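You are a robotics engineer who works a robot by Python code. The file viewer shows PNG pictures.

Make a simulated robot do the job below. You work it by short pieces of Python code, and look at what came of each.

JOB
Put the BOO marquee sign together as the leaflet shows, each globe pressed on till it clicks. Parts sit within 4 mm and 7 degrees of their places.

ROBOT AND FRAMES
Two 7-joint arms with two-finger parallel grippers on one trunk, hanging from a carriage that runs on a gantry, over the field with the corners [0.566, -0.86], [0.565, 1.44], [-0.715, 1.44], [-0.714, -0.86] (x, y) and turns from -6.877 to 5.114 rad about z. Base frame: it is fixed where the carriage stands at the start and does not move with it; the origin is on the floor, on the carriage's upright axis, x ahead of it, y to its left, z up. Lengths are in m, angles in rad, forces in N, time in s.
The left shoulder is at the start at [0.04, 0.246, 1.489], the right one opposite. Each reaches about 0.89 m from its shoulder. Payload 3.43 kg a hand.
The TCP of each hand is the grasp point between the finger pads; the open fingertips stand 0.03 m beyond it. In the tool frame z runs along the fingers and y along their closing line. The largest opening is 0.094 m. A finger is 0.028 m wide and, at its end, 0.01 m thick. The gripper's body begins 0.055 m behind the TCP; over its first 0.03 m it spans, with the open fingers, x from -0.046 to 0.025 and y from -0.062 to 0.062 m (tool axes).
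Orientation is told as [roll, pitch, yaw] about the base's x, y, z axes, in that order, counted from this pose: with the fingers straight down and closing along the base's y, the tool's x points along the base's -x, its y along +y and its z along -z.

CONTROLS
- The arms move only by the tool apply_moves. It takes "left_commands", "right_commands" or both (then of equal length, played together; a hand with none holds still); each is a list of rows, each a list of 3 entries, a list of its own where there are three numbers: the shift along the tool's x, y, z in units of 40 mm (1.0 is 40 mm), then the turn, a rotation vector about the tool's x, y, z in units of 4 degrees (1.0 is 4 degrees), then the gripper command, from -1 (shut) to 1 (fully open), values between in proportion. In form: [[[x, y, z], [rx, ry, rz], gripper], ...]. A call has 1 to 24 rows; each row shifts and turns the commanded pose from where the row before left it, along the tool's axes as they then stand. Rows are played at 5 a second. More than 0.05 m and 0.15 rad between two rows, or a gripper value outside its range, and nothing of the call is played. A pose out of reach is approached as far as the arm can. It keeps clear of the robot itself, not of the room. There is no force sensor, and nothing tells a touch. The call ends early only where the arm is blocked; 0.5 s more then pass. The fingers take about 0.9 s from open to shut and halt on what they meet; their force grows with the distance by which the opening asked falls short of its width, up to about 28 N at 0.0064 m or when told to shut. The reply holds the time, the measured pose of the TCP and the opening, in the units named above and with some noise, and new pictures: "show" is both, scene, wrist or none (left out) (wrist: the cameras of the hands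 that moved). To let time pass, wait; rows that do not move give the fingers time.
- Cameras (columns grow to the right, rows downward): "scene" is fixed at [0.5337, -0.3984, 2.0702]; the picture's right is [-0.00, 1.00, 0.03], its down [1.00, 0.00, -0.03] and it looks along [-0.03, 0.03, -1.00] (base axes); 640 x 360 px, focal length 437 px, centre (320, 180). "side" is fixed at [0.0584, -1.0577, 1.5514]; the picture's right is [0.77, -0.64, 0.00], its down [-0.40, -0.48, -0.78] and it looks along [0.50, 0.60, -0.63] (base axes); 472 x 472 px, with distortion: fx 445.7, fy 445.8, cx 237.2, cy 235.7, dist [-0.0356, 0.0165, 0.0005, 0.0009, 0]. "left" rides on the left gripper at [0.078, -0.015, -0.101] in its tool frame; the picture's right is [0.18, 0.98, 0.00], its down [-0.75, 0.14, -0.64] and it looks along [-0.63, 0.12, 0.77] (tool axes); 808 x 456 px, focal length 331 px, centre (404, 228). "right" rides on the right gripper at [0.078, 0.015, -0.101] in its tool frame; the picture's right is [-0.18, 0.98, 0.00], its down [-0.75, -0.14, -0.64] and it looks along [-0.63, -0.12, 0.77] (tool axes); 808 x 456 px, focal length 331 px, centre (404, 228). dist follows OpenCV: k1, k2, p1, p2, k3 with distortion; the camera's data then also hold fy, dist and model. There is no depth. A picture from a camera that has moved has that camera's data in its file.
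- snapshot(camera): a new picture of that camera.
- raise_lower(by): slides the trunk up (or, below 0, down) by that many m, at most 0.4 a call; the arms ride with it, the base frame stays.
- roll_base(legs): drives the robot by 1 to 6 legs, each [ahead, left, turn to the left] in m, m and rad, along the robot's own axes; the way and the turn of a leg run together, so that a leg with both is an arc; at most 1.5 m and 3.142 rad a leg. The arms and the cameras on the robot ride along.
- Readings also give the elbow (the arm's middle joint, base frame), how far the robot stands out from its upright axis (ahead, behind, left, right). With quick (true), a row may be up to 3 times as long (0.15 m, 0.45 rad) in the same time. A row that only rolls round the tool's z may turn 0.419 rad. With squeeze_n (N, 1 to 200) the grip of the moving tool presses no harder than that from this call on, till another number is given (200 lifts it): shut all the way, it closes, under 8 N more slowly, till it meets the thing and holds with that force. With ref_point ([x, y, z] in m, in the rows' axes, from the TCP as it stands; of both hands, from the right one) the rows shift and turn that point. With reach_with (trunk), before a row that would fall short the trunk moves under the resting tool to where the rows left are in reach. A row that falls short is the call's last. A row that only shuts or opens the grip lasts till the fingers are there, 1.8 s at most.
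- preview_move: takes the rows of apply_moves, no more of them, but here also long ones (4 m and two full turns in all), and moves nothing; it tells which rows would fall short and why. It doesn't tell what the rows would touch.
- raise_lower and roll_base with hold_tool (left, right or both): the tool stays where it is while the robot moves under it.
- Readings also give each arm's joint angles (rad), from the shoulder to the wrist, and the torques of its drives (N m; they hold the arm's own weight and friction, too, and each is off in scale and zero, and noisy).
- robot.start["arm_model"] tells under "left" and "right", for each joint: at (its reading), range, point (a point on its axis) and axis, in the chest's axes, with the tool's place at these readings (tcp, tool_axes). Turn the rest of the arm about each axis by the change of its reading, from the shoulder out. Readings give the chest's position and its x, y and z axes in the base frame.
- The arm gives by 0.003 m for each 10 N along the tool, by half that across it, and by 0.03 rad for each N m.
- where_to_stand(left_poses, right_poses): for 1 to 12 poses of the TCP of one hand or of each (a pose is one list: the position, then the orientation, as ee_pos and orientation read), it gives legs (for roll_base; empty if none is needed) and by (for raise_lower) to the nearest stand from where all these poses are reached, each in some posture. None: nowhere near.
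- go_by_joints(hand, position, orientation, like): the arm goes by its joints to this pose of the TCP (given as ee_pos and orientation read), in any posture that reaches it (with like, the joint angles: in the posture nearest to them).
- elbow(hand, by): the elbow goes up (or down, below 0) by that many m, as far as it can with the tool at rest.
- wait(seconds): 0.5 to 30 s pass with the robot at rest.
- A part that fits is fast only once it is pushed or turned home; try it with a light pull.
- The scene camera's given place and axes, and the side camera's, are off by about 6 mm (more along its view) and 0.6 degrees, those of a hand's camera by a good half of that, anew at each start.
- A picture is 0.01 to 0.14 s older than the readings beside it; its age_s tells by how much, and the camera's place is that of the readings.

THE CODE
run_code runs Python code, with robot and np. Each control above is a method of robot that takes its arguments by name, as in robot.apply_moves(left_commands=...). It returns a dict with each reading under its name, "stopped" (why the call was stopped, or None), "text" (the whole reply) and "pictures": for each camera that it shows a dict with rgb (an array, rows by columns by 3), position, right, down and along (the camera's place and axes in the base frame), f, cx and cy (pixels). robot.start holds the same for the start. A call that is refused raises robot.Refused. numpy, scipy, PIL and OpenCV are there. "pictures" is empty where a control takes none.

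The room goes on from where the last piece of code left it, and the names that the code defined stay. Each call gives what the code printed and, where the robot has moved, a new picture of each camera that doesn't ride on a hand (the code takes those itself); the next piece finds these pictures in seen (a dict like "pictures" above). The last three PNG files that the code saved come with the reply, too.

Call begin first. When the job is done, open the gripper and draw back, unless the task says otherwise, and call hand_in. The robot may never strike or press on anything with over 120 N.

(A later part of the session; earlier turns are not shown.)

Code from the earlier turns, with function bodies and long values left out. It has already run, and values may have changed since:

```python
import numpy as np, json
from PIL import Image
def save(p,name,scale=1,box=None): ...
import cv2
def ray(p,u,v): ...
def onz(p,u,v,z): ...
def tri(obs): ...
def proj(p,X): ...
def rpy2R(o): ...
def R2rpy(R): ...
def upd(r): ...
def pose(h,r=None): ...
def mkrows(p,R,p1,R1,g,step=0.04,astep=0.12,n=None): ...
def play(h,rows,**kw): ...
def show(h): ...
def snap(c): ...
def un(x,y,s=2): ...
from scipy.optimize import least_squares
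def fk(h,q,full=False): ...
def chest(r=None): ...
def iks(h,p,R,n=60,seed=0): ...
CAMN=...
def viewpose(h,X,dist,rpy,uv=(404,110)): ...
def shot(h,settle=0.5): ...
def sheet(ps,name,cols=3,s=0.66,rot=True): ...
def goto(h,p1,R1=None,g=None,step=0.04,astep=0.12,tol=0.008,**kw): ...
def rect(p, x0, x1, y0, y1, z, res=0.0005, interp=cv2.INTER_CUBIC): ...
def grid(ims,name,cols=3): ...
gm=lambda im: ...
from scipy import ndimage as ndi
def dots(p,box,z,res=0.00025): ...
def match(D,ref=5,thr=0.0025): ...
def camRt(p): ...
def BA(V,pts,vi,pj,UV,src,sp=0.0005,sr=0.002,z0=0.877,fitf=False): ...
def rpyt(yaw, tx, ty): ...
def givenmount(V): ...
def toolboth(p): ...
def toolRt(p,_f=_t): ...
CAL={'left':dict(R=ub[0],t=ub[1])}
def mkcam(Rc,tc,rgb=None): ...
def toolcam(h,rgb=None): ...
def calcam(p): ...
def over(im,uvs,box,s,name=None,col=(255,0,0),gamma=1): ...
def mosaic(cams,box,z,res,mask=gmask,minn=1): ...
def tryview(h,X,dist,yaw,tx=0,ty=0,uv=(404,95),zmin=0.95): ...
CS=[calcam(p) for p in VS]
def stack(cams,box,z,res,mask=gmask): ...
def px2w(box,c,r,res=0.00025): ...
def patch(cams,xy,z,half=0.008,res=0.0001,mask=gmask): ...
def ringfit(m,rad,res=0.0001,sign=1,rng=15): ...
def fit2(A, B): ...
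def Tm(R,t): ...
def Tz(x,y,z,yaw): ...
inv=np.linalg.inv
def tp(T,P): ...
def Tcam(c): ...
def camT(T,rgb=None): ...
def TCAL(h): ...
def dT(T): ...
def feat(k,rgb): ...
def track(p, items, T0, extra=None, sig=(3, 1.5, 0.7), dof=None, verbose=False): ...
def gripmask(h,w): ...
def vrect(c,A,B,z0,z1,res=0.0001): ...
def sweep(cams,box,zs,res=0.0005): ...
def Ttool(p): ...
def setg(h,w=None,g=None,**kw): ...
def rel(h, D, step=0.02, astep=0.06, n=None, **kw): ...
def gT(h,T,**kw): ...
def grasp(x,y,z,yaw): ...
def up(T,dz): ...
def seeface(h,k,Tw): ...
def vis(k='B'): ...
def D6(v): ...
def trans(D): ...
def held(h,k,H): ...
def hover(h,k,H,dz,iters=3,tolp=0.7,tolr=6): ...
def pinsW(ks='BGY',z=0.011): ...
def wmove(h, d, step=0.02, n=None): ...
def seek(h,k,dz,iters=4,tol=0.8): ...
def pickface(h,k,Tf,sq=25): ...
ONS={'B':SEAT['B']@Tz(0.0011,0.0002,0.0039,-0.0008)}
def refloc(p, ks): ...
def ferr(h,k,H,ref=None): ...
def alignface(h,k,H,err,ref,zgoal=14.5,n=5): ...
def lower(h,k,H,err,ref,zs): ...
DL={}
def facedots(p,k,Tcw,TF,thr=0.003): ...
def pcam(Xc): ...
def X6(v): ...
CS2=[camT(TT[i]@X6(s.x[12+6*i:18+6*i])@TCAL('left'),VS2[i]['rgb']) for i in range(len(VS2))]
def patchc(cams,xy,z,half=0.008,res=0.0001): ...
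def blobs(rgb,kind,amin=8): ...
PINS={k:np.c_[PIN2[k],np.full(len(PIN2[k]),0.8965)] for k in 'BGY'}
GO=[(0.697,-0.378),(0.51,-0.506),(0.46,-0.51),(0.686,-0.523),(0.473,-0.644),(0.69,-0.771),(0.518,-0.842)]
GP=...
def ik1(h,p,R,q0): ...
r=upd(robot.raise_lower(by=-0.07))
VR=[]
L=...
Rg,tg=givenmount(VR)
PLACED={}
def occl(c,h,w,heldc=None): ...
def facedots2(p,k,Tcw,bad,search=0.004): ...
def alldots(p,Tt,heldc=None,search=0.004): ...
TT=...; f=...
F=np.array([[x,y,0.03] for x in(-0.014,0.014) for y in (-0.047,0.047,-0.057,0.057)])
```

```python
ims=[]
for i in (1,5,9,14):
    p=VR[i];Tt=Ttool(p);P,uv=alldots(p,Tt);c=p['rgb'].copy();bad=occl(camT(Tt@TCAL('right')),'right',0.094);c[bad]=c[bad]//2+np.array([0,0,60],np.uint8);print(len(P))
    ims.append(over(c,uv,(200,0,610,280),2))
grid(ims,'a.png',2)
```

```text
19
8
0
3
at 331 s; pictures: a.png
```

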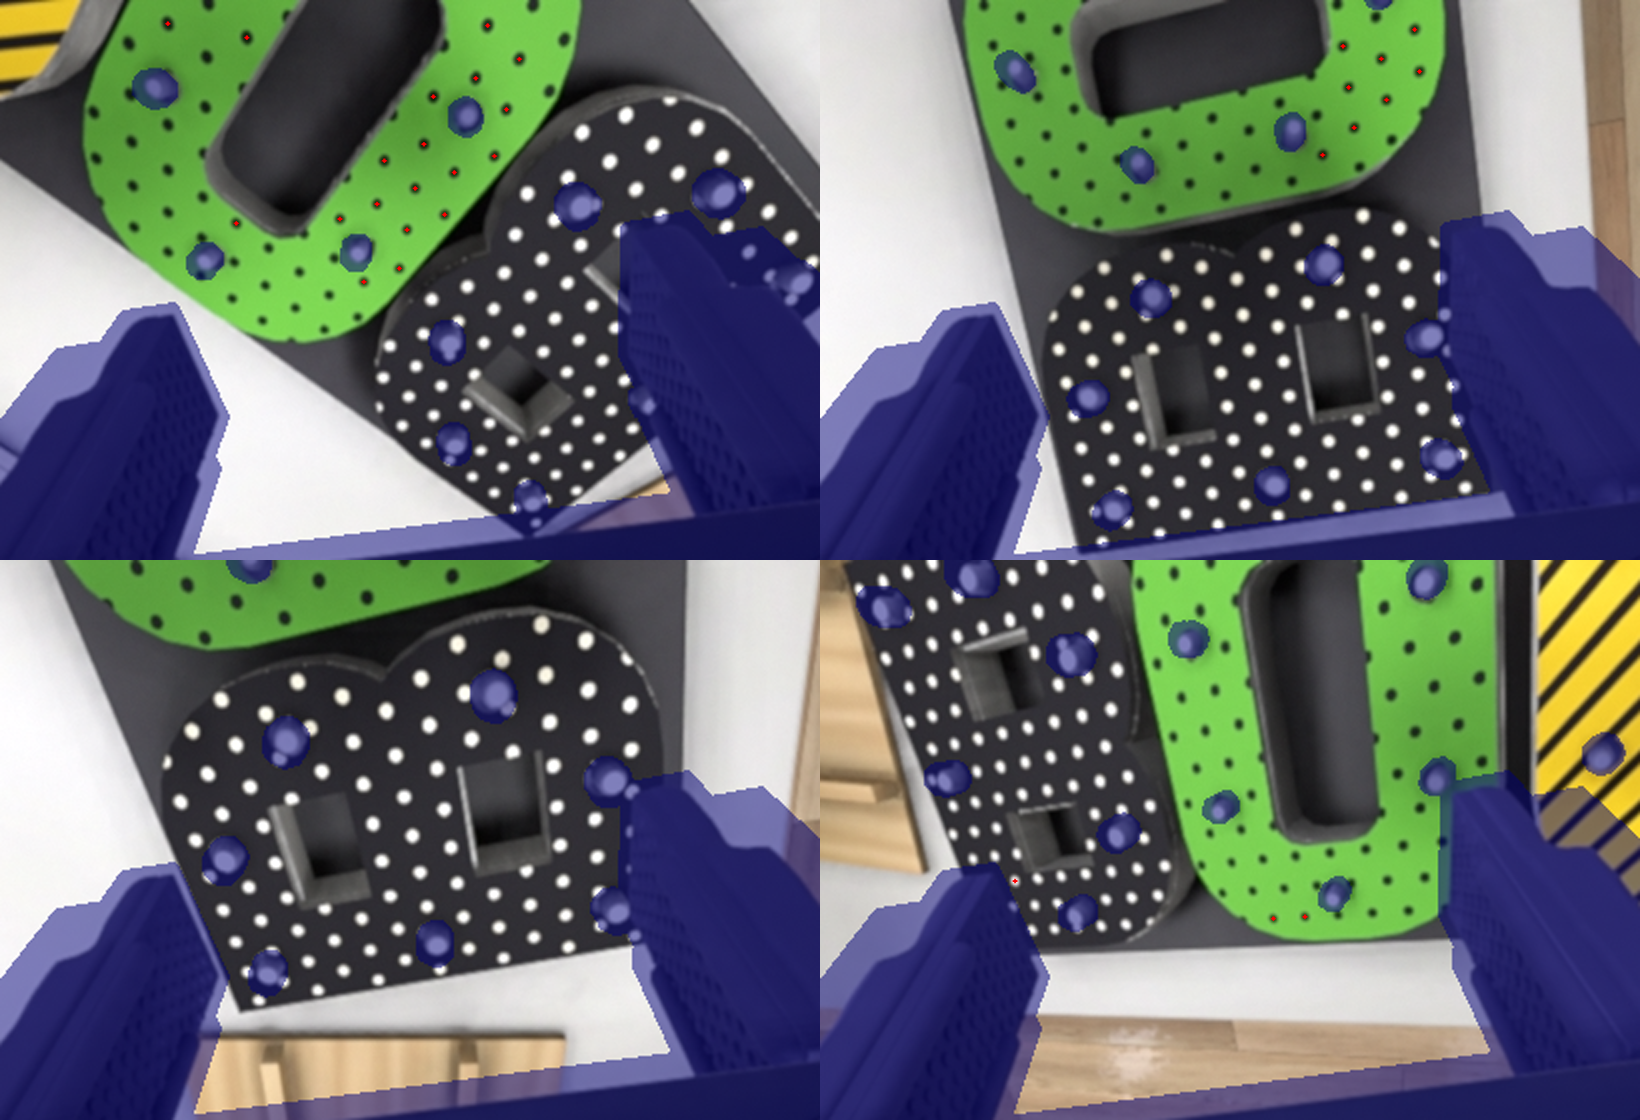

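```python
def facedots2(p,k,Tcw,bad,search=0.004):
    Z=np.zeros((0,3)),np.zeros((0,2))
    TF=ONS[k];c=camT(inv(TF)@Tcw,p['rgb']);bx=(-0.085,0.085,-0.062,0.062);res=0.00025
    front=tp(inv(Tcw)@TF,DL[k])[:,2]>0.04
    if front.sum()<3: return Z
    im=rect(c,*bx,0,res).astype(np.float32);cm=dict(c);cm['rgb']=(~bad).astype(np.uint8)*255;vis=rect(cm,*bx,0,res,cv2.INTER_LINEAR)>250
    vis=cv2.erode(vis.astype(np.uint8),cv2.getStructuringElement(cv2.MORPH_ELLIPSE,(23,23)))>0
    g=im.mean(2) if k=='B' else -im[...,1]
    a=cv2.GaussianBlur(g,(0,0),3.5);b=cv2.GaussianBlur(g,(0,0),6.0);R=(a-b)
    if k=='G': R=R/np.maximum(-b,30)*150
    rc=np.c_[(bx[1]-DL[k][:,0])/res,(bx[3]-DL[k][:,1])/res];n=int(search/res)
    ok=vis[np.round(rc[:,0]).astype(int),np.round(rc[:,1]).astype(int)]&front
    if ok.sum()<3: return Z
    ri=np.round(rc[ok]).astype(int);S=sum(R[r-n:r+n+1,c_-n:c_+n+1] for r,c_ in ri);o=np.array(np.unravel_index(S.argmax(),S.shape))-n
    Ps=[];UVs=[];amp=[]
    for P,(r,c_) in zip(DL[k][ok],ri+o):
        w=R[r-5:r+6,c_-5:c_+6];i,j=np.unravel_index(w.argmax(),w.shape)
        if i in(0,10) or j in(0,10) or w[i,j]<4: continue
        r+=i-5;c_+=j-5
        if not vis[r,c_]: continue
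        dr=0.5*(R[r-1,c_]-R[r+1,c_])/(R[r-1,c_]-2*R[r,c_]+R[r+1,c_]);dc=0.5*(R[r,c_-1]-R[r,c_+1])/(R[r,c_-1]-2*R[r,c_]+R[r,c_+1])
        Ps.append(P);UVs.append(proj(c,[bx[1]-(r+dr)*res,bx[3]-(c_+dc)*res,0]));amp.append(w[i,j])
    if not Ps: return Z
    amp=np.array(amp);ok=amp>0.4*np.median(amp)
    return tp(TF,np.array(Ps))[ok],np.array(UVs)[ok]
OR=[alldots(p,T) for p,T in zip(VR,TT)];print([len(o[0]) for o in OR])
s=least_squares(f,np.zeros(12+6*len(VR)),loss='soft_l1',x_scale=1e-3);print(np.median(np.abs(s.fun))*0.15,np.percentile(np.abs(s.fun),95)*0.15,s.x[:12]*1000,s.x[12:].reshape(-1,6).std(0)*1000)
C=TCAL('right')@X6(s.x[:6]);CAL['right']=dict(R=C[:3,:3],t=C[:3,3]);print(CAL['right'])
CR=[camT(Tm(np.eye(3),[0.54,-0.25,0.89])@X6(s.x[6:12])@Tm(np.eye(3),[-0.54,0.25,-0.89])@TT[i]@X6(s.x[12+6*i:18+6*i])@TCAL('right'),VR[i]['rgb']) for i in range(len(VR))]
VG=[]
for X,dist,yaw,tx,ty in [((0.62,-0.45),0.27,1.57,0,0.1),((0.52,-0.55),0.25,1.57,0,0.0),((0.5,-0.58),0.27,0.2,0,0.1),((0.68,-0.55),0.27,0.2,0,-0.1),((0.7,-0.72),0.28,0.2,0,-0.15),((0.52,-0.76),0.27,0.2,0,0.1),((0.54,-0.74),0.28,1.57,0,0.1),((0.68,-0.68),0.28,1.57,0,0.1),((0.6,-0.72),0.28,2.9,0,0.1),((0.52,-0.6),0.27,3.0,0,0.1)]:
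    v=tryview('right',(*X,0.87),dist,yaw,tx,ty,zmin=0.965)
    if v: VG.append(v)
print(len(VG));sheet(VG,'a.png',3,0.66);show('right')
```

```text
[120, 86, 90, 100, 94, 93, 99, 99, 100, 75, 86, 87, 85, 95, 93, 89, 69, 55, 84, 108, 96]
0.03603960258664074 0.14290109764073688 [ 0.1129  0.0617 -0.0549  0.014  -0.3315 -0.5609  0.6441  0.01    0.152   0.7805  0.0382  0.6309] [0.3591 0.3789 0.3643 0.5305 0.7985 0.6716]
{'R': array([[-0.1825, -0.7555, -0.6292],
       [ 0.9832, -0.1407, -0.1162],
       [-0.0007, -0.6398,  0.7685]]), 't': array([ 0.0705,  0.0139, -0.0984])}
10
right [0.5124, -0.599, 1.0277] [0.0, 0.104, 2.994] w 0.0939 q [1.333, 1.485, -1.819, 2.19, -1.1, -0.361, -0.812] elb [0.2916, -0.7719, 1.4022] t 353.5
at 353 s; pictures: scene, side, a.png
```

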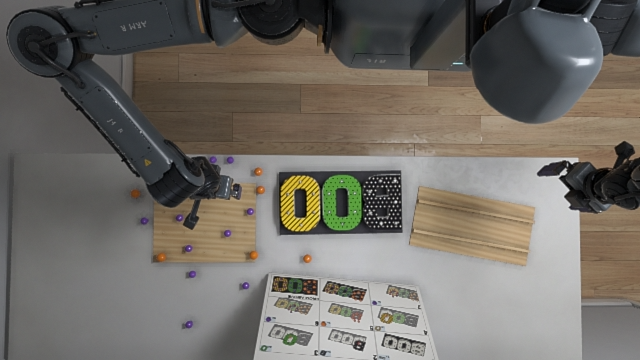

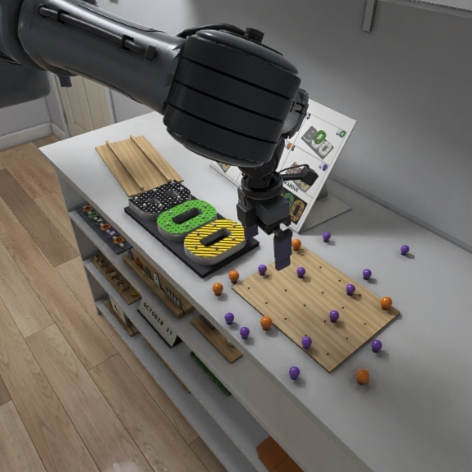

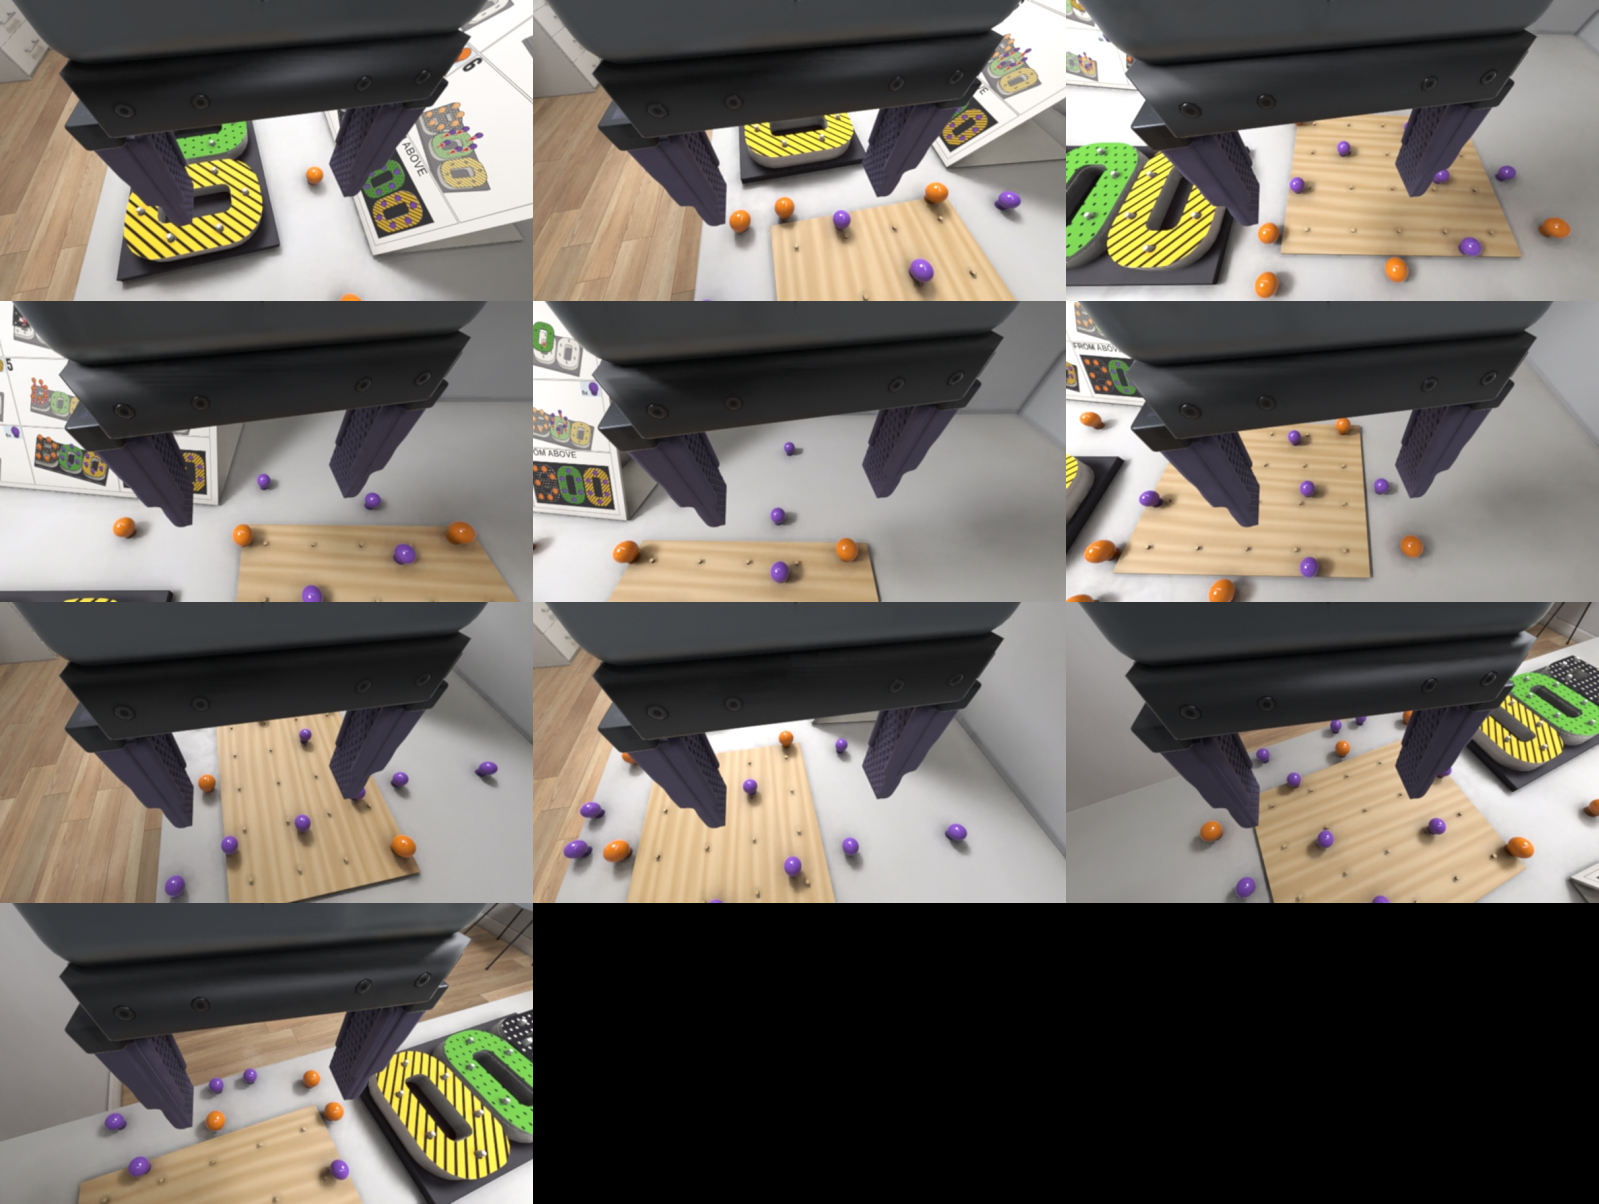

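```python
def colscore(px,kind):
    px=px.astype(np.float32);r,g,b=px[...,0],px[...,1],px[...,2]
    if kind=='o': return (r-b)/(r+b+20)-0.5*np.maximum((g-0.62*r),0)/(r+20)*4
    return (b-g)/(b+g+20)
def sphere_edge(c,X,rad,kind,bad=None,span=0.35,axis=(0,0,-1),excl=50,it=3,verbose=False):
    # returns unit direction to centre, angular radius, inliers, rms(px)
    o=np.array(c['position']);n=np.asarray(X)-o;d=np.linalg.norm(n);n=n/d;al=np.arcsin(rad/d);img=c['rgb'].astype(np.float32)
    for rep in range(it):
        e1=np.array(axis,float);e1=e1-n*(e1@n);e1/=np.linalg.norm(e1);e2=np.cross(n,e1)
        ang=np.radians(np.arange(excl,360.1-excl,5));sp=max(span*al,3.5/331) if rep==0 else 3.2/331;ts=np.linspace(-sp,sp,41)
        E=np.cos(ang)[:,None]*e1+np.sin(ang)[:,None]*e2
        Dv=np.cos(al+ts)[None,:,None]*n+np.sin(al+ts)[None,:,None]*E[:,None,:];uv=proj(c,o+Dv)
        ok=(uv[...,0].min(1)>1)&(uv[...,0].max(1)<806)&(uv[...,1].min(1)>1)&(uv[...,1].max(1)<454)
        if bad is not None: ok&=~(ndi.map_coordinates(bad.astype(np.uint8),[uv[:,20,1],uv[:,20,0]],order=0)>0)
        px=np.stack([ndi.map_coordinates(img[...,j],[uv[...,1],uv[...,0]],order=1) for j in range(3)],-1)
        pts=[]
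        for a in np.nonzero(ok)[0]:
            cs=colscore(px[a],kind);ci,co=cs[:5].mean(),cs[-5:].mean()
            if ci<(0.42 if kind=='o' else 0.2) or ci-co<(0.2 if kind=='o' else 0.12): continue
            # chroma difference is linear under blur
            q=px[a]; w=(q[:,0]-q[:,1]*1.2+0.2*q[:,2]-0.0) if kind=='o' else (0.5*q[:,0]+0.5*q[:,2]-q[:,1])
            gq=-np.gradient(ndi.gaussian_filter1d(w,1.5,mode='nearest'));j=gq[3:-3].argmax()+3
            if gq[j]<=0: continue
            lo=j;hi=j
            while lo>0 and gq[lo-1]>0.5*gq[j]: lo-=1
            while hi<40 and gq[hi+1]>0.5*gq[j]: hi+=1
            ww=gq[lo:hi+1]-0.5*gq[j];t=(ts[lo:hi+1]*ww).sum()/ww.sum()
            pts.append(np.cos(al+t)*n+np.sin(al+t)*E[a])
        if len(pts)<12: return None
        pts=np.array(pts)
        def f(x):
            m=n+x[0]*e1+x[1]*e2;m/=np.linalg.norm(m);return (np.arccos(np.clip(pts@m,-1,1))-x[2])*331
        s=least_squares(f,[0,0,al],loss='cauchy',f_scale=0.25,x_scale=1e-3);n=n+s.x[0]*e1+s.x[1]*e2;n/=np.linalg.norm(n);al=s.x[2]
    inl=np.abs(s.fun)<0.5
    return dict(o=o,n=n,al=al,N=int(inl.sum()),rms=float(np.sqrt((s.fun[inl]**2).mean())) if inl.any() else 9,pts=pts)
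def trirays(es):
    A=np.zeros((3,3));b=np.zeros(3)
    for e in es: M=np.eye(3)-np.outer(e['n'],e['n']);A+=M;b+=M@e['o']
    X=np.linalg.solve(A,b);return X,[np.linalg.norm(np.cross(X-e['o'],e['n'])) for e in es],[np.sin(e['al'])*np.linalg.norm(X-e['o']) for e in es]
RAD={'o':0.0125,'p':0.0105}
ALLV=[(calcam(p),gripmask('right',0.094)) for p in VG]+[(c,gripmask('right',0.094)) for c in CR]+[(c,gripmask('left',0.094)) for c in CS+CS2]
BL={kind:[blobs(c['rgb'],kind,60) for c,_ in ALLV] for kind in 'op'}
GL={}
for kind,Ls in (('o',GO),('p',GP)):
    for i,xy in enumerate(Ls):
        X=np.r_[xy,0.872];es=[]
        for (c,bad),bl in zip(ALLV,BL[kind]):
            if (X-c['position'])@c['along']<0.05 or not bl: continue
            uv=proj(c,X);b=np.array(bl);dd=np.hypot(b[:,0]-uv[0],b[:,1]-uv[1]);j=dd.argmin()
            if dd[j]>22 or np.linalg.norm(X-c['position'])>0.42: continue
            o,d=ray(c,b[j,0],b[j,1]);e=sphere_edge(c,o+d*np.linalg.norm(X-o),RAD[kind],kind,bad)
            if e and e['N']>=38: es.append(e)
        if len(es)<2: print(kind,i,'few',len(es));GL[kind,i]=X;continue
        X,r,rr=trirays(es);GL[kind,i]=X;print(kind,i,X.round(4),len(es),'res',(np.array(r)*1000).round(1),'rad',np.median(rr).round(4))
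```

```text
o 0 [ 0.6997 -0.3753  0.8682] 14 res [0.7 0.5 0.1 0.2 0.1 0.8 0.3 1.2 0.1 0.5 0.3 0.5 0.1 0.2] rad 0.0115
o 1 [ 0.5101 -0.5059  0.8678] 20 res [0.3 0.5 1.3 0.3 0.1 0.4 0.7 0.8 1.4 1.5 0.3 0.1 0.2 1.  0.2 0.1 0.3 0.1 0.3 0.2] rad 0.0116
o 2 [ 0.4593 -0.5129  0.8677] 10 res [0.4 0.7 0.1 0.7 1.4 0.5 0.2 0.  0.1 0.2] rad 0.0115
o 3 [ 0.6887 -0.5225  0.8739] 7 res [0.3 0.4 0.4 0.3 0.5 0.1 0.3] rad 0.0115
o 4 [ 0.4749 -0.648   0.8681] 7 res [0.6 0.5 0.6 0.7 0.6 0.5 0.4] rad 0.0116
o 5 [ 0.6939 -0.7725  0.8749] 3 res [0.1 0.5 0.5] rad 0.0117
o 6 [ 0.5205 -0.8474  0.8679] 2 res [0.5 0.5] rad 0.0117
p 0 [ 0.5697 -0.5333  0.8722] 14 res [0.5 0.4 1.4 0.4 0.2 0.4 1.  0.3 0.1 0.6 0.9 0.3 0.3 0.2] rad 0.0094
p 1 [ 0.428  -0.5909  0.8663] 4 res [0.5 0.4 0.2 0.2] rad 0.0093
p 2 [ 0.4269 -0.638   0.8654] 2 res [0.5 0.5] rad 0.0093
p 3 [ 0.6296 -0.5945  0.8727] 9 res [0.8 0.5 0.5 0.9 0.1 0.7 0.4 0.2 0.3] rad 0.0093
p 4 [ 0.773  -0.5443  0.867 ] 3 res [0.3 0.1 0.4] rad 0.0089
p 5 [ 0.6702 -0.6995  0.8732] 3 res [0.2 0.5 0.6] rad 0.0094
p 6 [ 0.5877 -0.7246  0.8702] 3 res [0.7 1.1 0.5] rad 0.0095
p 7 [ 0.4979 -0.734   0.8722] 5 res [0.3 1.2 0.8 0.9 0.9] rad 0.0094
p 8 [ 0.4372 -0.7628  0.8676] 3 res [0.5 0.7 0.4] rad 0.0092
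p 9 [ 0.741  -0.69    0.8675] 4 res [0.2 0.6 0.6 0.4] rad 0.009
p 10 [ 0.5959 -0.8221  0.8656] 3 res [0.7 0.6 0.7] rad 0.0092
p 11 [ 0.8772 -0.6968  0.8666] 2 res [0.1 0.1] rad 0.0089
at 353 s; pictures: none, as the robot has not moved
```

```python
def gview(c,X,half=0.024,res=0.00012):
    o=np.array(c['position']);n=X-o;d=np.linalg.norm(n);n/=d;e1=np.array([0,0,-1.]);e1-=n*(e1@n);e1/=np.linalg.norm(e1);e2=np.cross(e1,n)
    a=np.arange(-half,half,res);A,B=np.meshgrid(a,a,indexing='ij');uv=proj(c,X+A[...,None]*e1+B[...,None]*e2).astype(np.float32)
    im=cv2.remap(c['rgb'],uv[...,0],uv[...,1],cv2.INTER_CUBIC)
    def to(P):
        v=np.asarray(P)-o;v=v*(d/(v@n))[...,None]+o-X;return np.stack([(v@e2+half)/res,(v@e1+half)/res],-1)
    return im,to
def ring(C,r,n=40,R=np.eye(3)): a=np.arange(n)*2*np.pi/n;return np.asarray(C)+r*np.c_[np.cos(a),np.sin(a),0*a]@R.T
def dots_on(im,uv,col=(0,255,255),r=1):
    for u,v in np.reshape(uv,(-1,2)): cv2.circle(im,(int(round(u*16)),int(round(v*16))),r*16,col,-1,cv2.LINE_AA,4)
    return im
cand=[]
for key in [('o',0),('o',1),('o',2),('p',0),('p',3),('p',1)]:
    X=GL[key];cc=[]
    for c,bad in ALLV:
        v=X-c['position'];d=np.linalg.norm(v)
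        if v@c['along']<0.05: continue
        u=proj(c,X)
        if not(25<u[0]<783 and 25<u[1]<300) or bad[int(u[1])-14:int(u[1])+14,int(u[0])-14:int(u[0])+14].any(): continue
        cc.append((np.hypot(*v[:2])/d/(v@c['along']),c))
    cc.sort(key=lambda t:-t[0])
    for _,c in cc[:2]:
        im,to=gview(c,X);z0=0.856 if X[2]>0.87 else 0.85
        cand.append(dots_on(im,to(ring([X[0],X[1],z0],0.007 if key[0]=='o' else 0.006))))
grid(cand,'a.png',4)
```

```text
at 353 s; pictures: a.png
```

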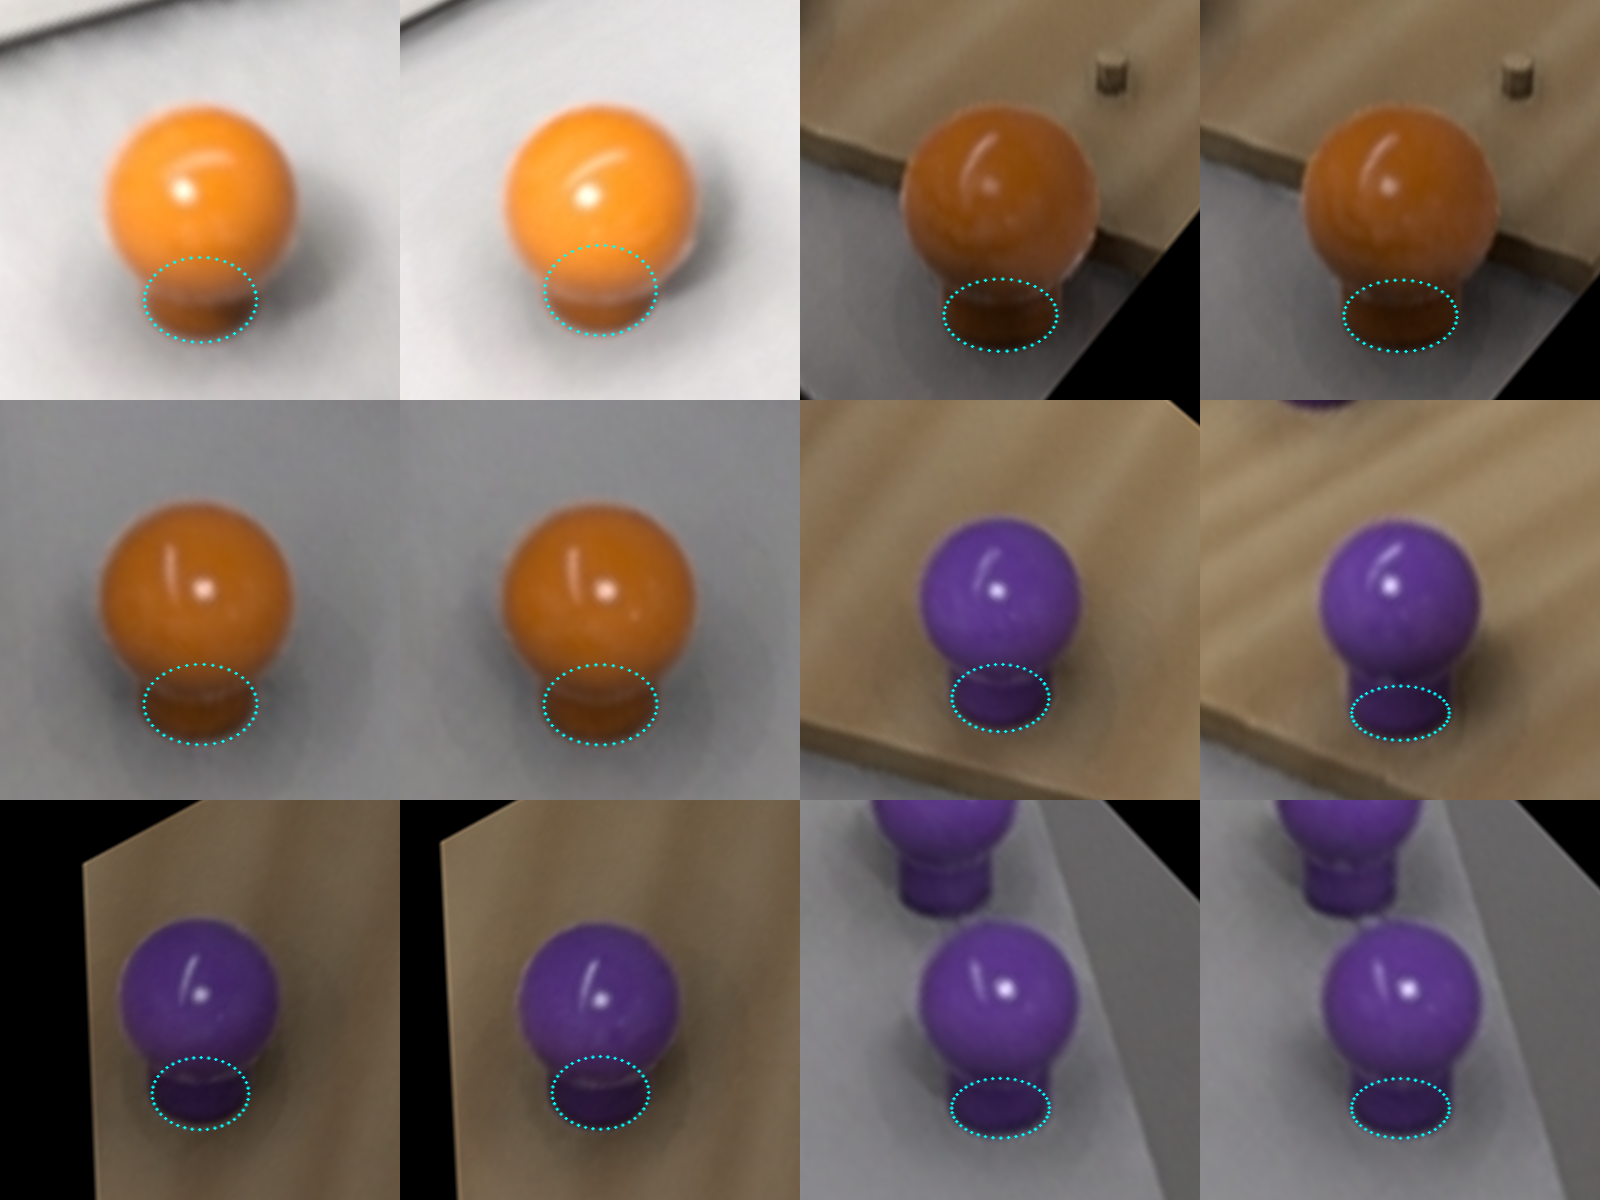

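```python
RAD={'o':0.0115,'p':0.0093};HC={'o':0.018,'p':0.0162};RN={'o':0.007,'p':0.006}
for key,X in GL.items():
    z0=0.856 if X[2]>0.8695 else 0.85;GL[key]=np.r_[X[:2],z0+HC[key[0]]]
H_='right'
def fingermask(w,grow=0):
    m=np.zeros((456,808),np.uint8);c=toolcam(H_)
    for s in(-1,1):
        for xs,ys,zs in (((-0.014,0.014),(s*(w/2+0.001),s*(w/2+0.011)),(-0.05,0.03)),((-0.016,0.016),(s*(w/2+0.001),s*(w/2+0.018)),(-0.05,0.012))):
            uv=proj(c,np.array([[x,y,z] for x in xs for y in ys for z in zs]));cv2.fillConvexPoly(m,cv2.convexHull(np.round(uv).astype(np.int32)),1)
    return m>0
def frontmask(w):
    # only the parts of the fingers that can lie in front of a held globe
    m=np.zeros((456,808),np.uint8);c=toolcam(H_)
    for s in(-1,1):
        uv=proj(c,np.array([[x,s*y,z] for x in (-0.002,0.015) for y in (w/2,w/2+0.012) for z in (-0.05,0.031)]));cv2.fillConvexPoly(m,cv2.convexHull(np.round(uv).astype(np.int32)),1)
    return ndi.binary_dilation(m>0,iterations=2)
def chroma(q,kind): return (q[...,0]-q[...,1]*1.2+0.2*q[...,2]) if kind=='o' else (0.5*q[...,0]+0.5*q[...,2]-q[...,1])
def neckfit(c,C,kind,bad,ax=np.array([0,0,1.])):
    # tool frame; returns sideways offset of the neck's bottom from C+h*z
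    img=c['rgb'].astype(np.float32);B0=C+HC[kind]*ax;off=np.zeros(2);o=np.array(c['position']);a0=np.arctan2(o[1]-C[1],o[0]-C[0])
    for rep in range(3):
        ang=a0+np.radians(np.arange(-75,75.1,5));ts=np.linspace(-0.0018,0.0018,41);E=np.c_[np.cos(ang),np.sin(ang),0*ang]
        P=B0+np.r_[off,0]+(RN[kind]+ts)[None,:,None]*E[:,None,:];uv=proj(c,P)
        px=np.stack([ndi.map_coordinates(img[...,j],[uv[...,1],uv[...,0]],order=1) for j in range(3)],-1);A=[];b=[]
        for a in range(len(ang)):
            if bad[int(round(uv[a,20,1])),int(round(uv[a,20,0]))]: continue
            w=chroma(px[a],kind);gq=-np.gradient(ndi.gaussian_filter1d(w,1.5,mode='nearest'));j=gq[3:-3].argmax()+3
            if w[:6].mean()-w[-6:].mean()<8: continue
            lo=hi=j
            while lo>0 and gq[lo-1]>0.5*gq[j]: lo-=1
            while hi<40 and gq[hi+1]>0.5*gq[j]: hi+=1
            ww=gq[lo:hi+1]-0.5*gq[j];A.append(E[a,:2]);b.append((ts[lo:hi+1]*ww).sum()/ww.sum())
        if len(b)<8: return None
        A=np.array(A);b=np.array(b);s=least_squares(lambda x:(A@x-b)*1000,[0,0],loss='cauchy',f_scale=0.12,x_scale=1e-3);off=off+s.x
    return off,len(b),float(np.median(np.abs(s.fun)))
def seeglobe(p,Ct,kind,neck=True):
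    c=toolcam(H_,p['rgb']);bad=frontmask(p['r'][H_+'_gripper_width'])
    e=sphere_edge(c,Ct,RAD[kind],kind,bad,axis=(0,0,1),excl=55)
    return e
def atz(e,z): return e['o']+e['n']*(z-e['o'][2])/e['n'][2]
def gimg(p,Ct,kind,off=(0,0),extra=None,half=0.028):
    c=toolcam(H_,p['rgb']);o=np.array(c['position']);n=Ct-o;d=np.linalg.norm(n);n/=d;e1=np.array([0,0,1.]);e1-=n*(e1@n);e1/=np.linalg.norm(e1);e2=np.cross(e1,n);res=half/200
    a=np.arange(400)*res-half;A,B=np.meshgrid(a,a,indexing='ij');uv=proj(c,Ct+A[...,None]*e1+B[...,None]*e2).astype(np.float32)
    im=cv2.remap(c['rgb'],uv[...,0],uv[...,1],cv2.INTER_CUBIC)
    def to(P):
        v=np.atleast_2d(P)-o;v=v*(d/(v@n))[...,None]+o-Ct;return np.stack([(v@e2+half)/res,(v@e1+half)/res],-1)
    t=np.arange(24)*np.pi/12;dots_on(im,to(Ct+RAD[kind]*(np.cos(t)[:,None]*e1+np.sin(t)[:,None]*e2)))
    dots_on(im,to(ring(Ct+[off[0],off[1],HC[kind]],RN[kind],20)))
    if extra is not None: dots_on(im,to(extra),(255,0,0),2)
    return im
DEP=0.023;ZT=0.975
def travel(x,y,yaw,z=ZT):
    p,R=pose(H_)
    if p[2]<ZT-0.012: goto(H_,[p[0],p[1],ZT],step=0.03)
    p,R=pose(H_);y0=R2rpy(R)[2];y0=y0+2*np.pi if y0<-1.2 else y0
    if abs(y0-yaw)>2.5: goto(H_,(p+[x,y,z])/2,rpy2R([0,0,(y0+yaw)/2]),astep=0.14)
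    return goto(H_,[x,y,z],rpy2R([0,0,yaw]),astep=0.14,tol=0.012)
def locglobe(key):
    kind=key[0];p=shot(H_);Tt=Ttool(p);Ct=tp(inv(Tt),GL[key]);e=seeglobe(p,Ct,kind)
    if e is None or e['N']<18: raise RuntimeError('globe not seen '+str(key)+str(e and e['N']))
    o=tp(Tt,e['o']);n=Tt[:3,:3]@e['n'];Xw=o+n*(GL[key][2]-o[2])/n[2];Ct=tp(inv(Tt),Xw)
    return p,Tt,Ct,Xw,e
def approach(key,yaw,verbose=True):
    kind=key[0];X=GL[key]
    if not travel(X[0],X[1],yaw): raise RuntimeError('travel')
    setg(H_,2*RAD[kind]+0.016)
    if not goto(H_,[X[0],X[1],X[2]+RAD[kind]+0.040],rpy2R([0,0,yaw]),step=0.025): raise RuntimeError('down')
    p,Tt,Ct,Xw,e=locglobe(key)
    if np.linalg.norm(Xw-X)>0.005: raise RuntimeError('globe moved? '+str(Xw-X))
    rel(H_,D6([Ct[0]*800,Ct[1]*800,(Ct[2]-DEP)*1000-10,0,0,0]),step=0.01)
    p,Tt,Ct,Xw,e=locglobe(key)
    if np.abs(Ct[:2]).max()>0.004: raise RuntimeError('off '+str(Ct))
    rel(H_,D6([Ct[0]*500,Ct[1]*500,(Ct[2]-DEP)*1000,0,0,0]),step=0.005);log=[]
    for i in range(8):
        p,Tt,Ct,Xw,e=locglobe(key);dr=RAD[kind]/np.sin(e['al']);log.append((Ct,e['o']+e['n']*dr))
        if verbose: print(' globe in tool',(Ct*1000).round(2),'by size',(log[-1][1]*1000).round(2),e['N'],round(e['rms'],2))
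        if abs(Ct[1])<0.00035+0.00005*i and abs(Ct[0])<0.0015 and abs(Ct[2]-DEP)<0.0016: break
        v=np.array([Ct[0]*0.5*(abs(Ct[0])>0.0007),Ct[1]*0.7,(Ct[2]-DEP)*0.6*(abs(Ct[2]-DEP)>0.001)])*1000;rel(H_,D6([*v,0,0,0]))
    nf=neckfit(toolcam(H_,p['rgb']),Ct,kind,frontmask(p['r'][H_+'_gripper_width']),ax=Tt[:3,:3].T@[0,0,-1.])
    if verbose: print(' neck',nf)
    return dict(p=p,Tt=Tt,Ct=Ct,e=e,nf=nf,log=log,key=key)
A=approach(('o',0),np.pi/2);show('right')
Image.fromarray(gimg(A['p'],A['Ct'],'o')).save('b.png');save(np.rot90(A['p']['rgb'],2).copy(),'a.png',1.5)
```

```text
globe in tool [ 0.84 -0.42 22.69] by size [ 0.04 -0.58 24.08] 37 0.13
 globe in tool [ 0.82 -0.35 22.69] by size [ 0.09 -0.5  23.96] 37 0.17
 neck (array([-0.0028,  0.0009]), 31, 0.426178197942682)
right [0.6978, -0.3732, 0.891] [0.0, 0.0, 1.575] w 0.0391 q [1.143, 0.447, -1.747, 1.227, -1.096, -0.241, 0.74] elb [0.5245, -0.56, 1.2879] t 362.3
at 362 s; pictures: scene, side, b.png, a.png
```

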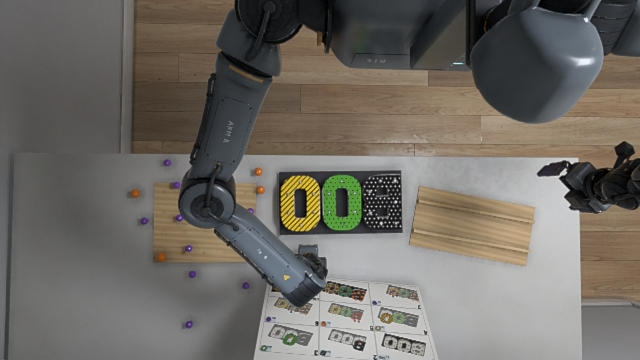

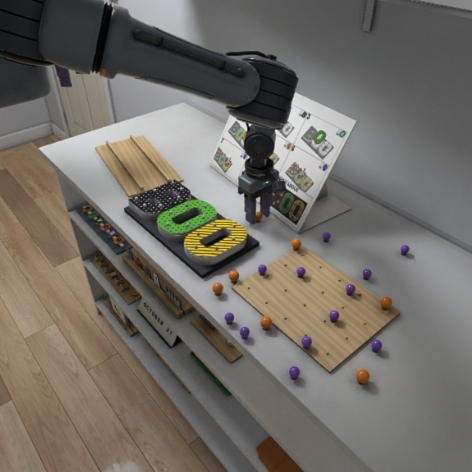

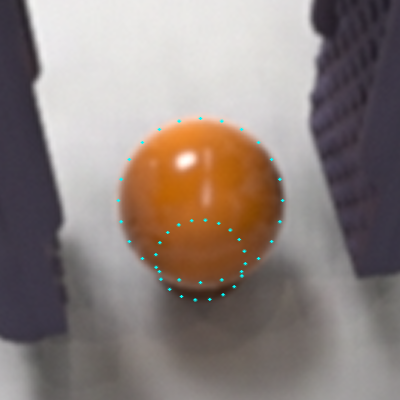

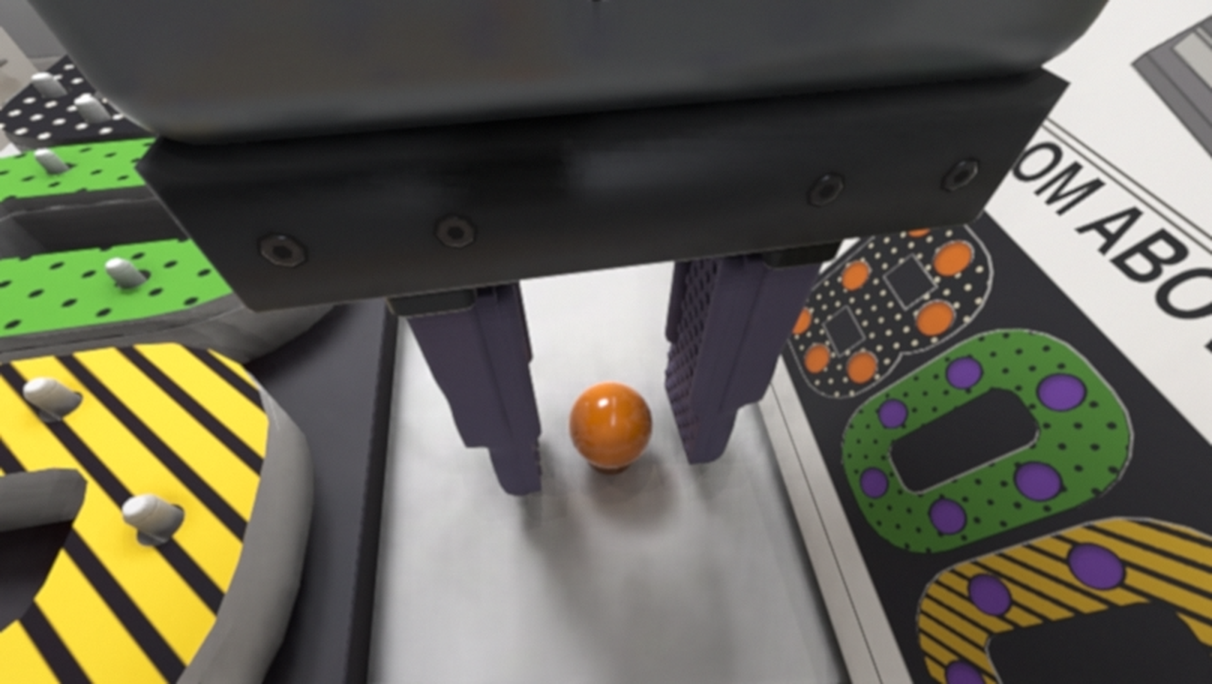

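```python
def inhand(Ct,kind,p=None):
    p=p or shot(H_);e=seeglobe(p,Ct,kind)
    if e is None: return p,None,None,None
    return p,atz(e,Ct[2]),e['o']+e['n']*RAD[kind]/np.sin(e['al']),e
def grip(A,sq=22):
    kind=A['key'][0];Ct=A['Ct'].copy();Ct[1]=0
    setg(H_,2*RAD[kind]+0.005);setg(H_,g=-1,squeeze_n=sq)
    p,C1,Cs,e=inhand(Ct,kind);print(' gripped',(C1*1000).round(2),(Cs*1000).round(2),e['N'],p['r'][H_+'_gripper_width'])
    rel(H_,D6([0,0,-12,0,0,0]),step=0.006)
    p,C2,Cs,e=inhand(C1,kind);print(' lifted',(C2*1000).round(2),(Cs*1000).round(2),e['N'],p['r'][H_+'_gripper_width'])
    return p,C2
p,CH=grip(A)
grid([gimg(A['p'],A['Ct'],'o'),gimg(p,CH,'o')],'a.png',2)
```

```text
gripped [ 0.21  0.31 22.69] [-0.48  0.18 23.87] 23 0.0219
 lifted [ 0.21  0.37 22.69] [-0.7   0.19 24.25] 23 0.0219
at 366 s; pictures: scene, side, a.png
```

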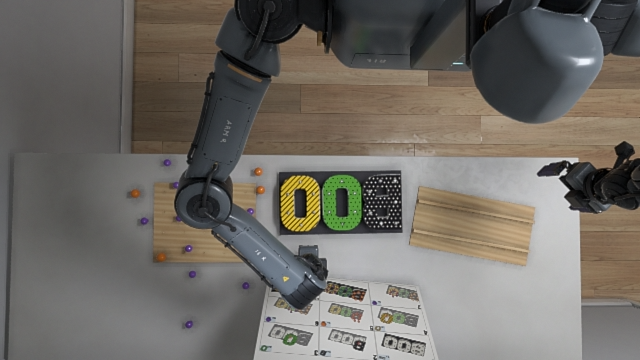

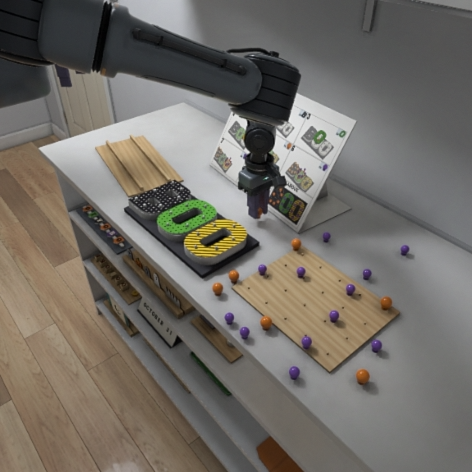

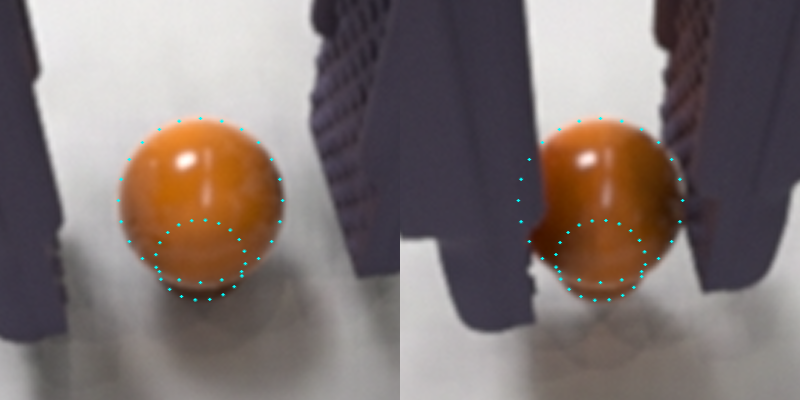

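```python
P3=PINS['B'][3];print(P3)
travel(0.6,-0.3,np.pi/2);travel(P3[0],P3[1],np.pi/2);show('right')
p1,R1=viewpose('left',[P3[0],P3[1],0.925],0.27,rpyt(-np.pi/2,0,-1.05),uv=(404,70));print(p1,R1[:,2])
pm=np.array([0.53,0.12,1.05]);Rm=rpy2R(rpyt(-np.pi/2,0,-0.6))
pv=robot.preview_move(left_commands=mkrows(*pose('left'),pm,Rm,1,0.05,0.15)+mkrows(pm,Rm,p1,R1,1,0.05,0.15))['text'];print(pv)
```

```text
[ 0.541  -0.1351  0.8965]
right [0.5369, -0.1362, 0.9773] [-0.003, -0.004, 1.573] w 0.0219 q [1.356, -0.024, -1.922, 1.641, -1.236, -0.241, 1.648] elb [0.5678, -0.4058, 1.3376] t 369.6
[ 0.5436 -0.0018  1.0151] [ 0.     -0.8674 -0.4976]
every row is in reach
at 370 s; pictures: scene, side
```

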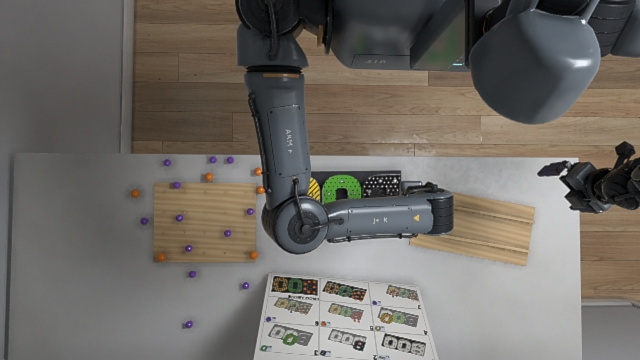

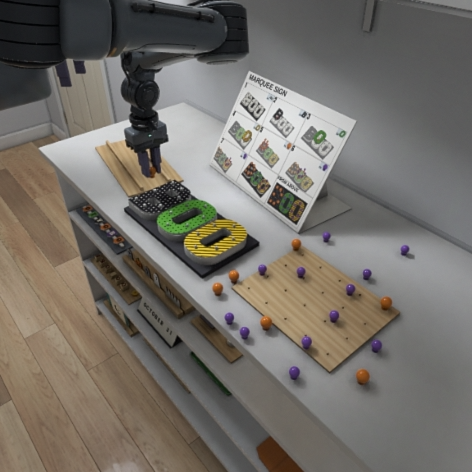

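```python
p1,R1=viewpose('left',[P3[0],P3[1],0.905],0.26,rpyt(-np.pi/2,0,-1.08),uv=(404,75));print(p1)
goto('left',pm,Rm);goto('left',p1,R1,step=0.02);show('left')
def vloc(p,heldc=None):
    h=p['h'];Tt=Ttool(p);hw=None if heldc is None else tp(Tt,heldc)
    P,uv=alldots(p,Tt,hw,search=0.003);C=TCAL(h)
    def f(x): return np.r_[((pcam(tp(inv(Tt@X6(x)@C),P))-uv)/0.15).ravel(),x/np.r_[[0.0006]*3,[0.0012]*3]]
    s=least_squares(f,np.zeros(6),loss='soft_l1',x_scale=1e-3)
    return Tt@X6(s.x),len(P),(np.median(np.abs(s.fun[:-6]))*0.15 if len(P) else 9),Tt
goto(H_,[P3[0],P3[1],P3[2]+0.010+HC['o']+CH[2]],rpy2R([0,0,np.pi/2]),step=0.015)
p,C1,Cs,e=inhand(CH,'o');Tv,n,r_,Tt=vloc(p,CH);print(C1*1000,n,r_,dT(inv(Tt)@Tv));Bw=tp(Tv,C1+[0,0,HC['o']]);print('neck - pin',(Bw-P3)*1000)
pl=shot('left');Tl,n,r_,Tl0=vloc(pl);print(n,r_,dT(inv(Tl0)@Tl));cl=camT(Tl@TCAL('left'),pl['rgb'])
def sideimg(cl,Cw,kind,P,half=0.03):
    im,to=gview(cl,np.r_[P[:2],P[2]+0.012],half,half/300);t=np.arange(36)*np.pi/18
    n=Cw-cl['position'];n/=np.linalg.norm(n);e1=np.cross(n,[0,0,1]);e1/=np.linalg.norm(e1);e2=np.cross(n,e1)
    dots_on(im,to(Cw+RAD[kind]*(np.cos(t)[:,None]*e1+np.sin(t)[:,None]*e2)));dots_on(im,to(ring(Cw-[0,0,HC[kind]],RN[kind],20)));dots_on(im,to(P[None]),(255,0,0),2);return im
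grid([sideimg(cl,tp(Tv,C1),'o',P3,0.04),cv2.resize(gimg(p,C1,'o',extra=tp(inv(Tv),P3)),(600,600))],'a.png',2);save(np.rot90(pl['rgb'],2).copy(),'b.png',1.5)
```

```text
[ 0.5435 -0.0081  0.9856]
left [0.5444, -0.0096, 0.9872] [-0.011, -1.083, -1.563] w 0.0939 q [1.21, 1.154, -2.135, 1.878, -0.106, 0.524, 0.665] elb [0.3947, 0.3522, 1.3415] t 375.4
[ 0.503   0.4686 22.6874] 39 0.06927446358722023 [ 0.15 -1.37 -0.79  0.43 -0.78  0.44]
neck - pin [ 4.3076 -1.3066 10.0206]
59 0.140827386812731 [-0.19  0.2   0.24  1.04 -0.1  -0.5 ]
at 377 s; pictures: scene, side, a.png, b.png
```

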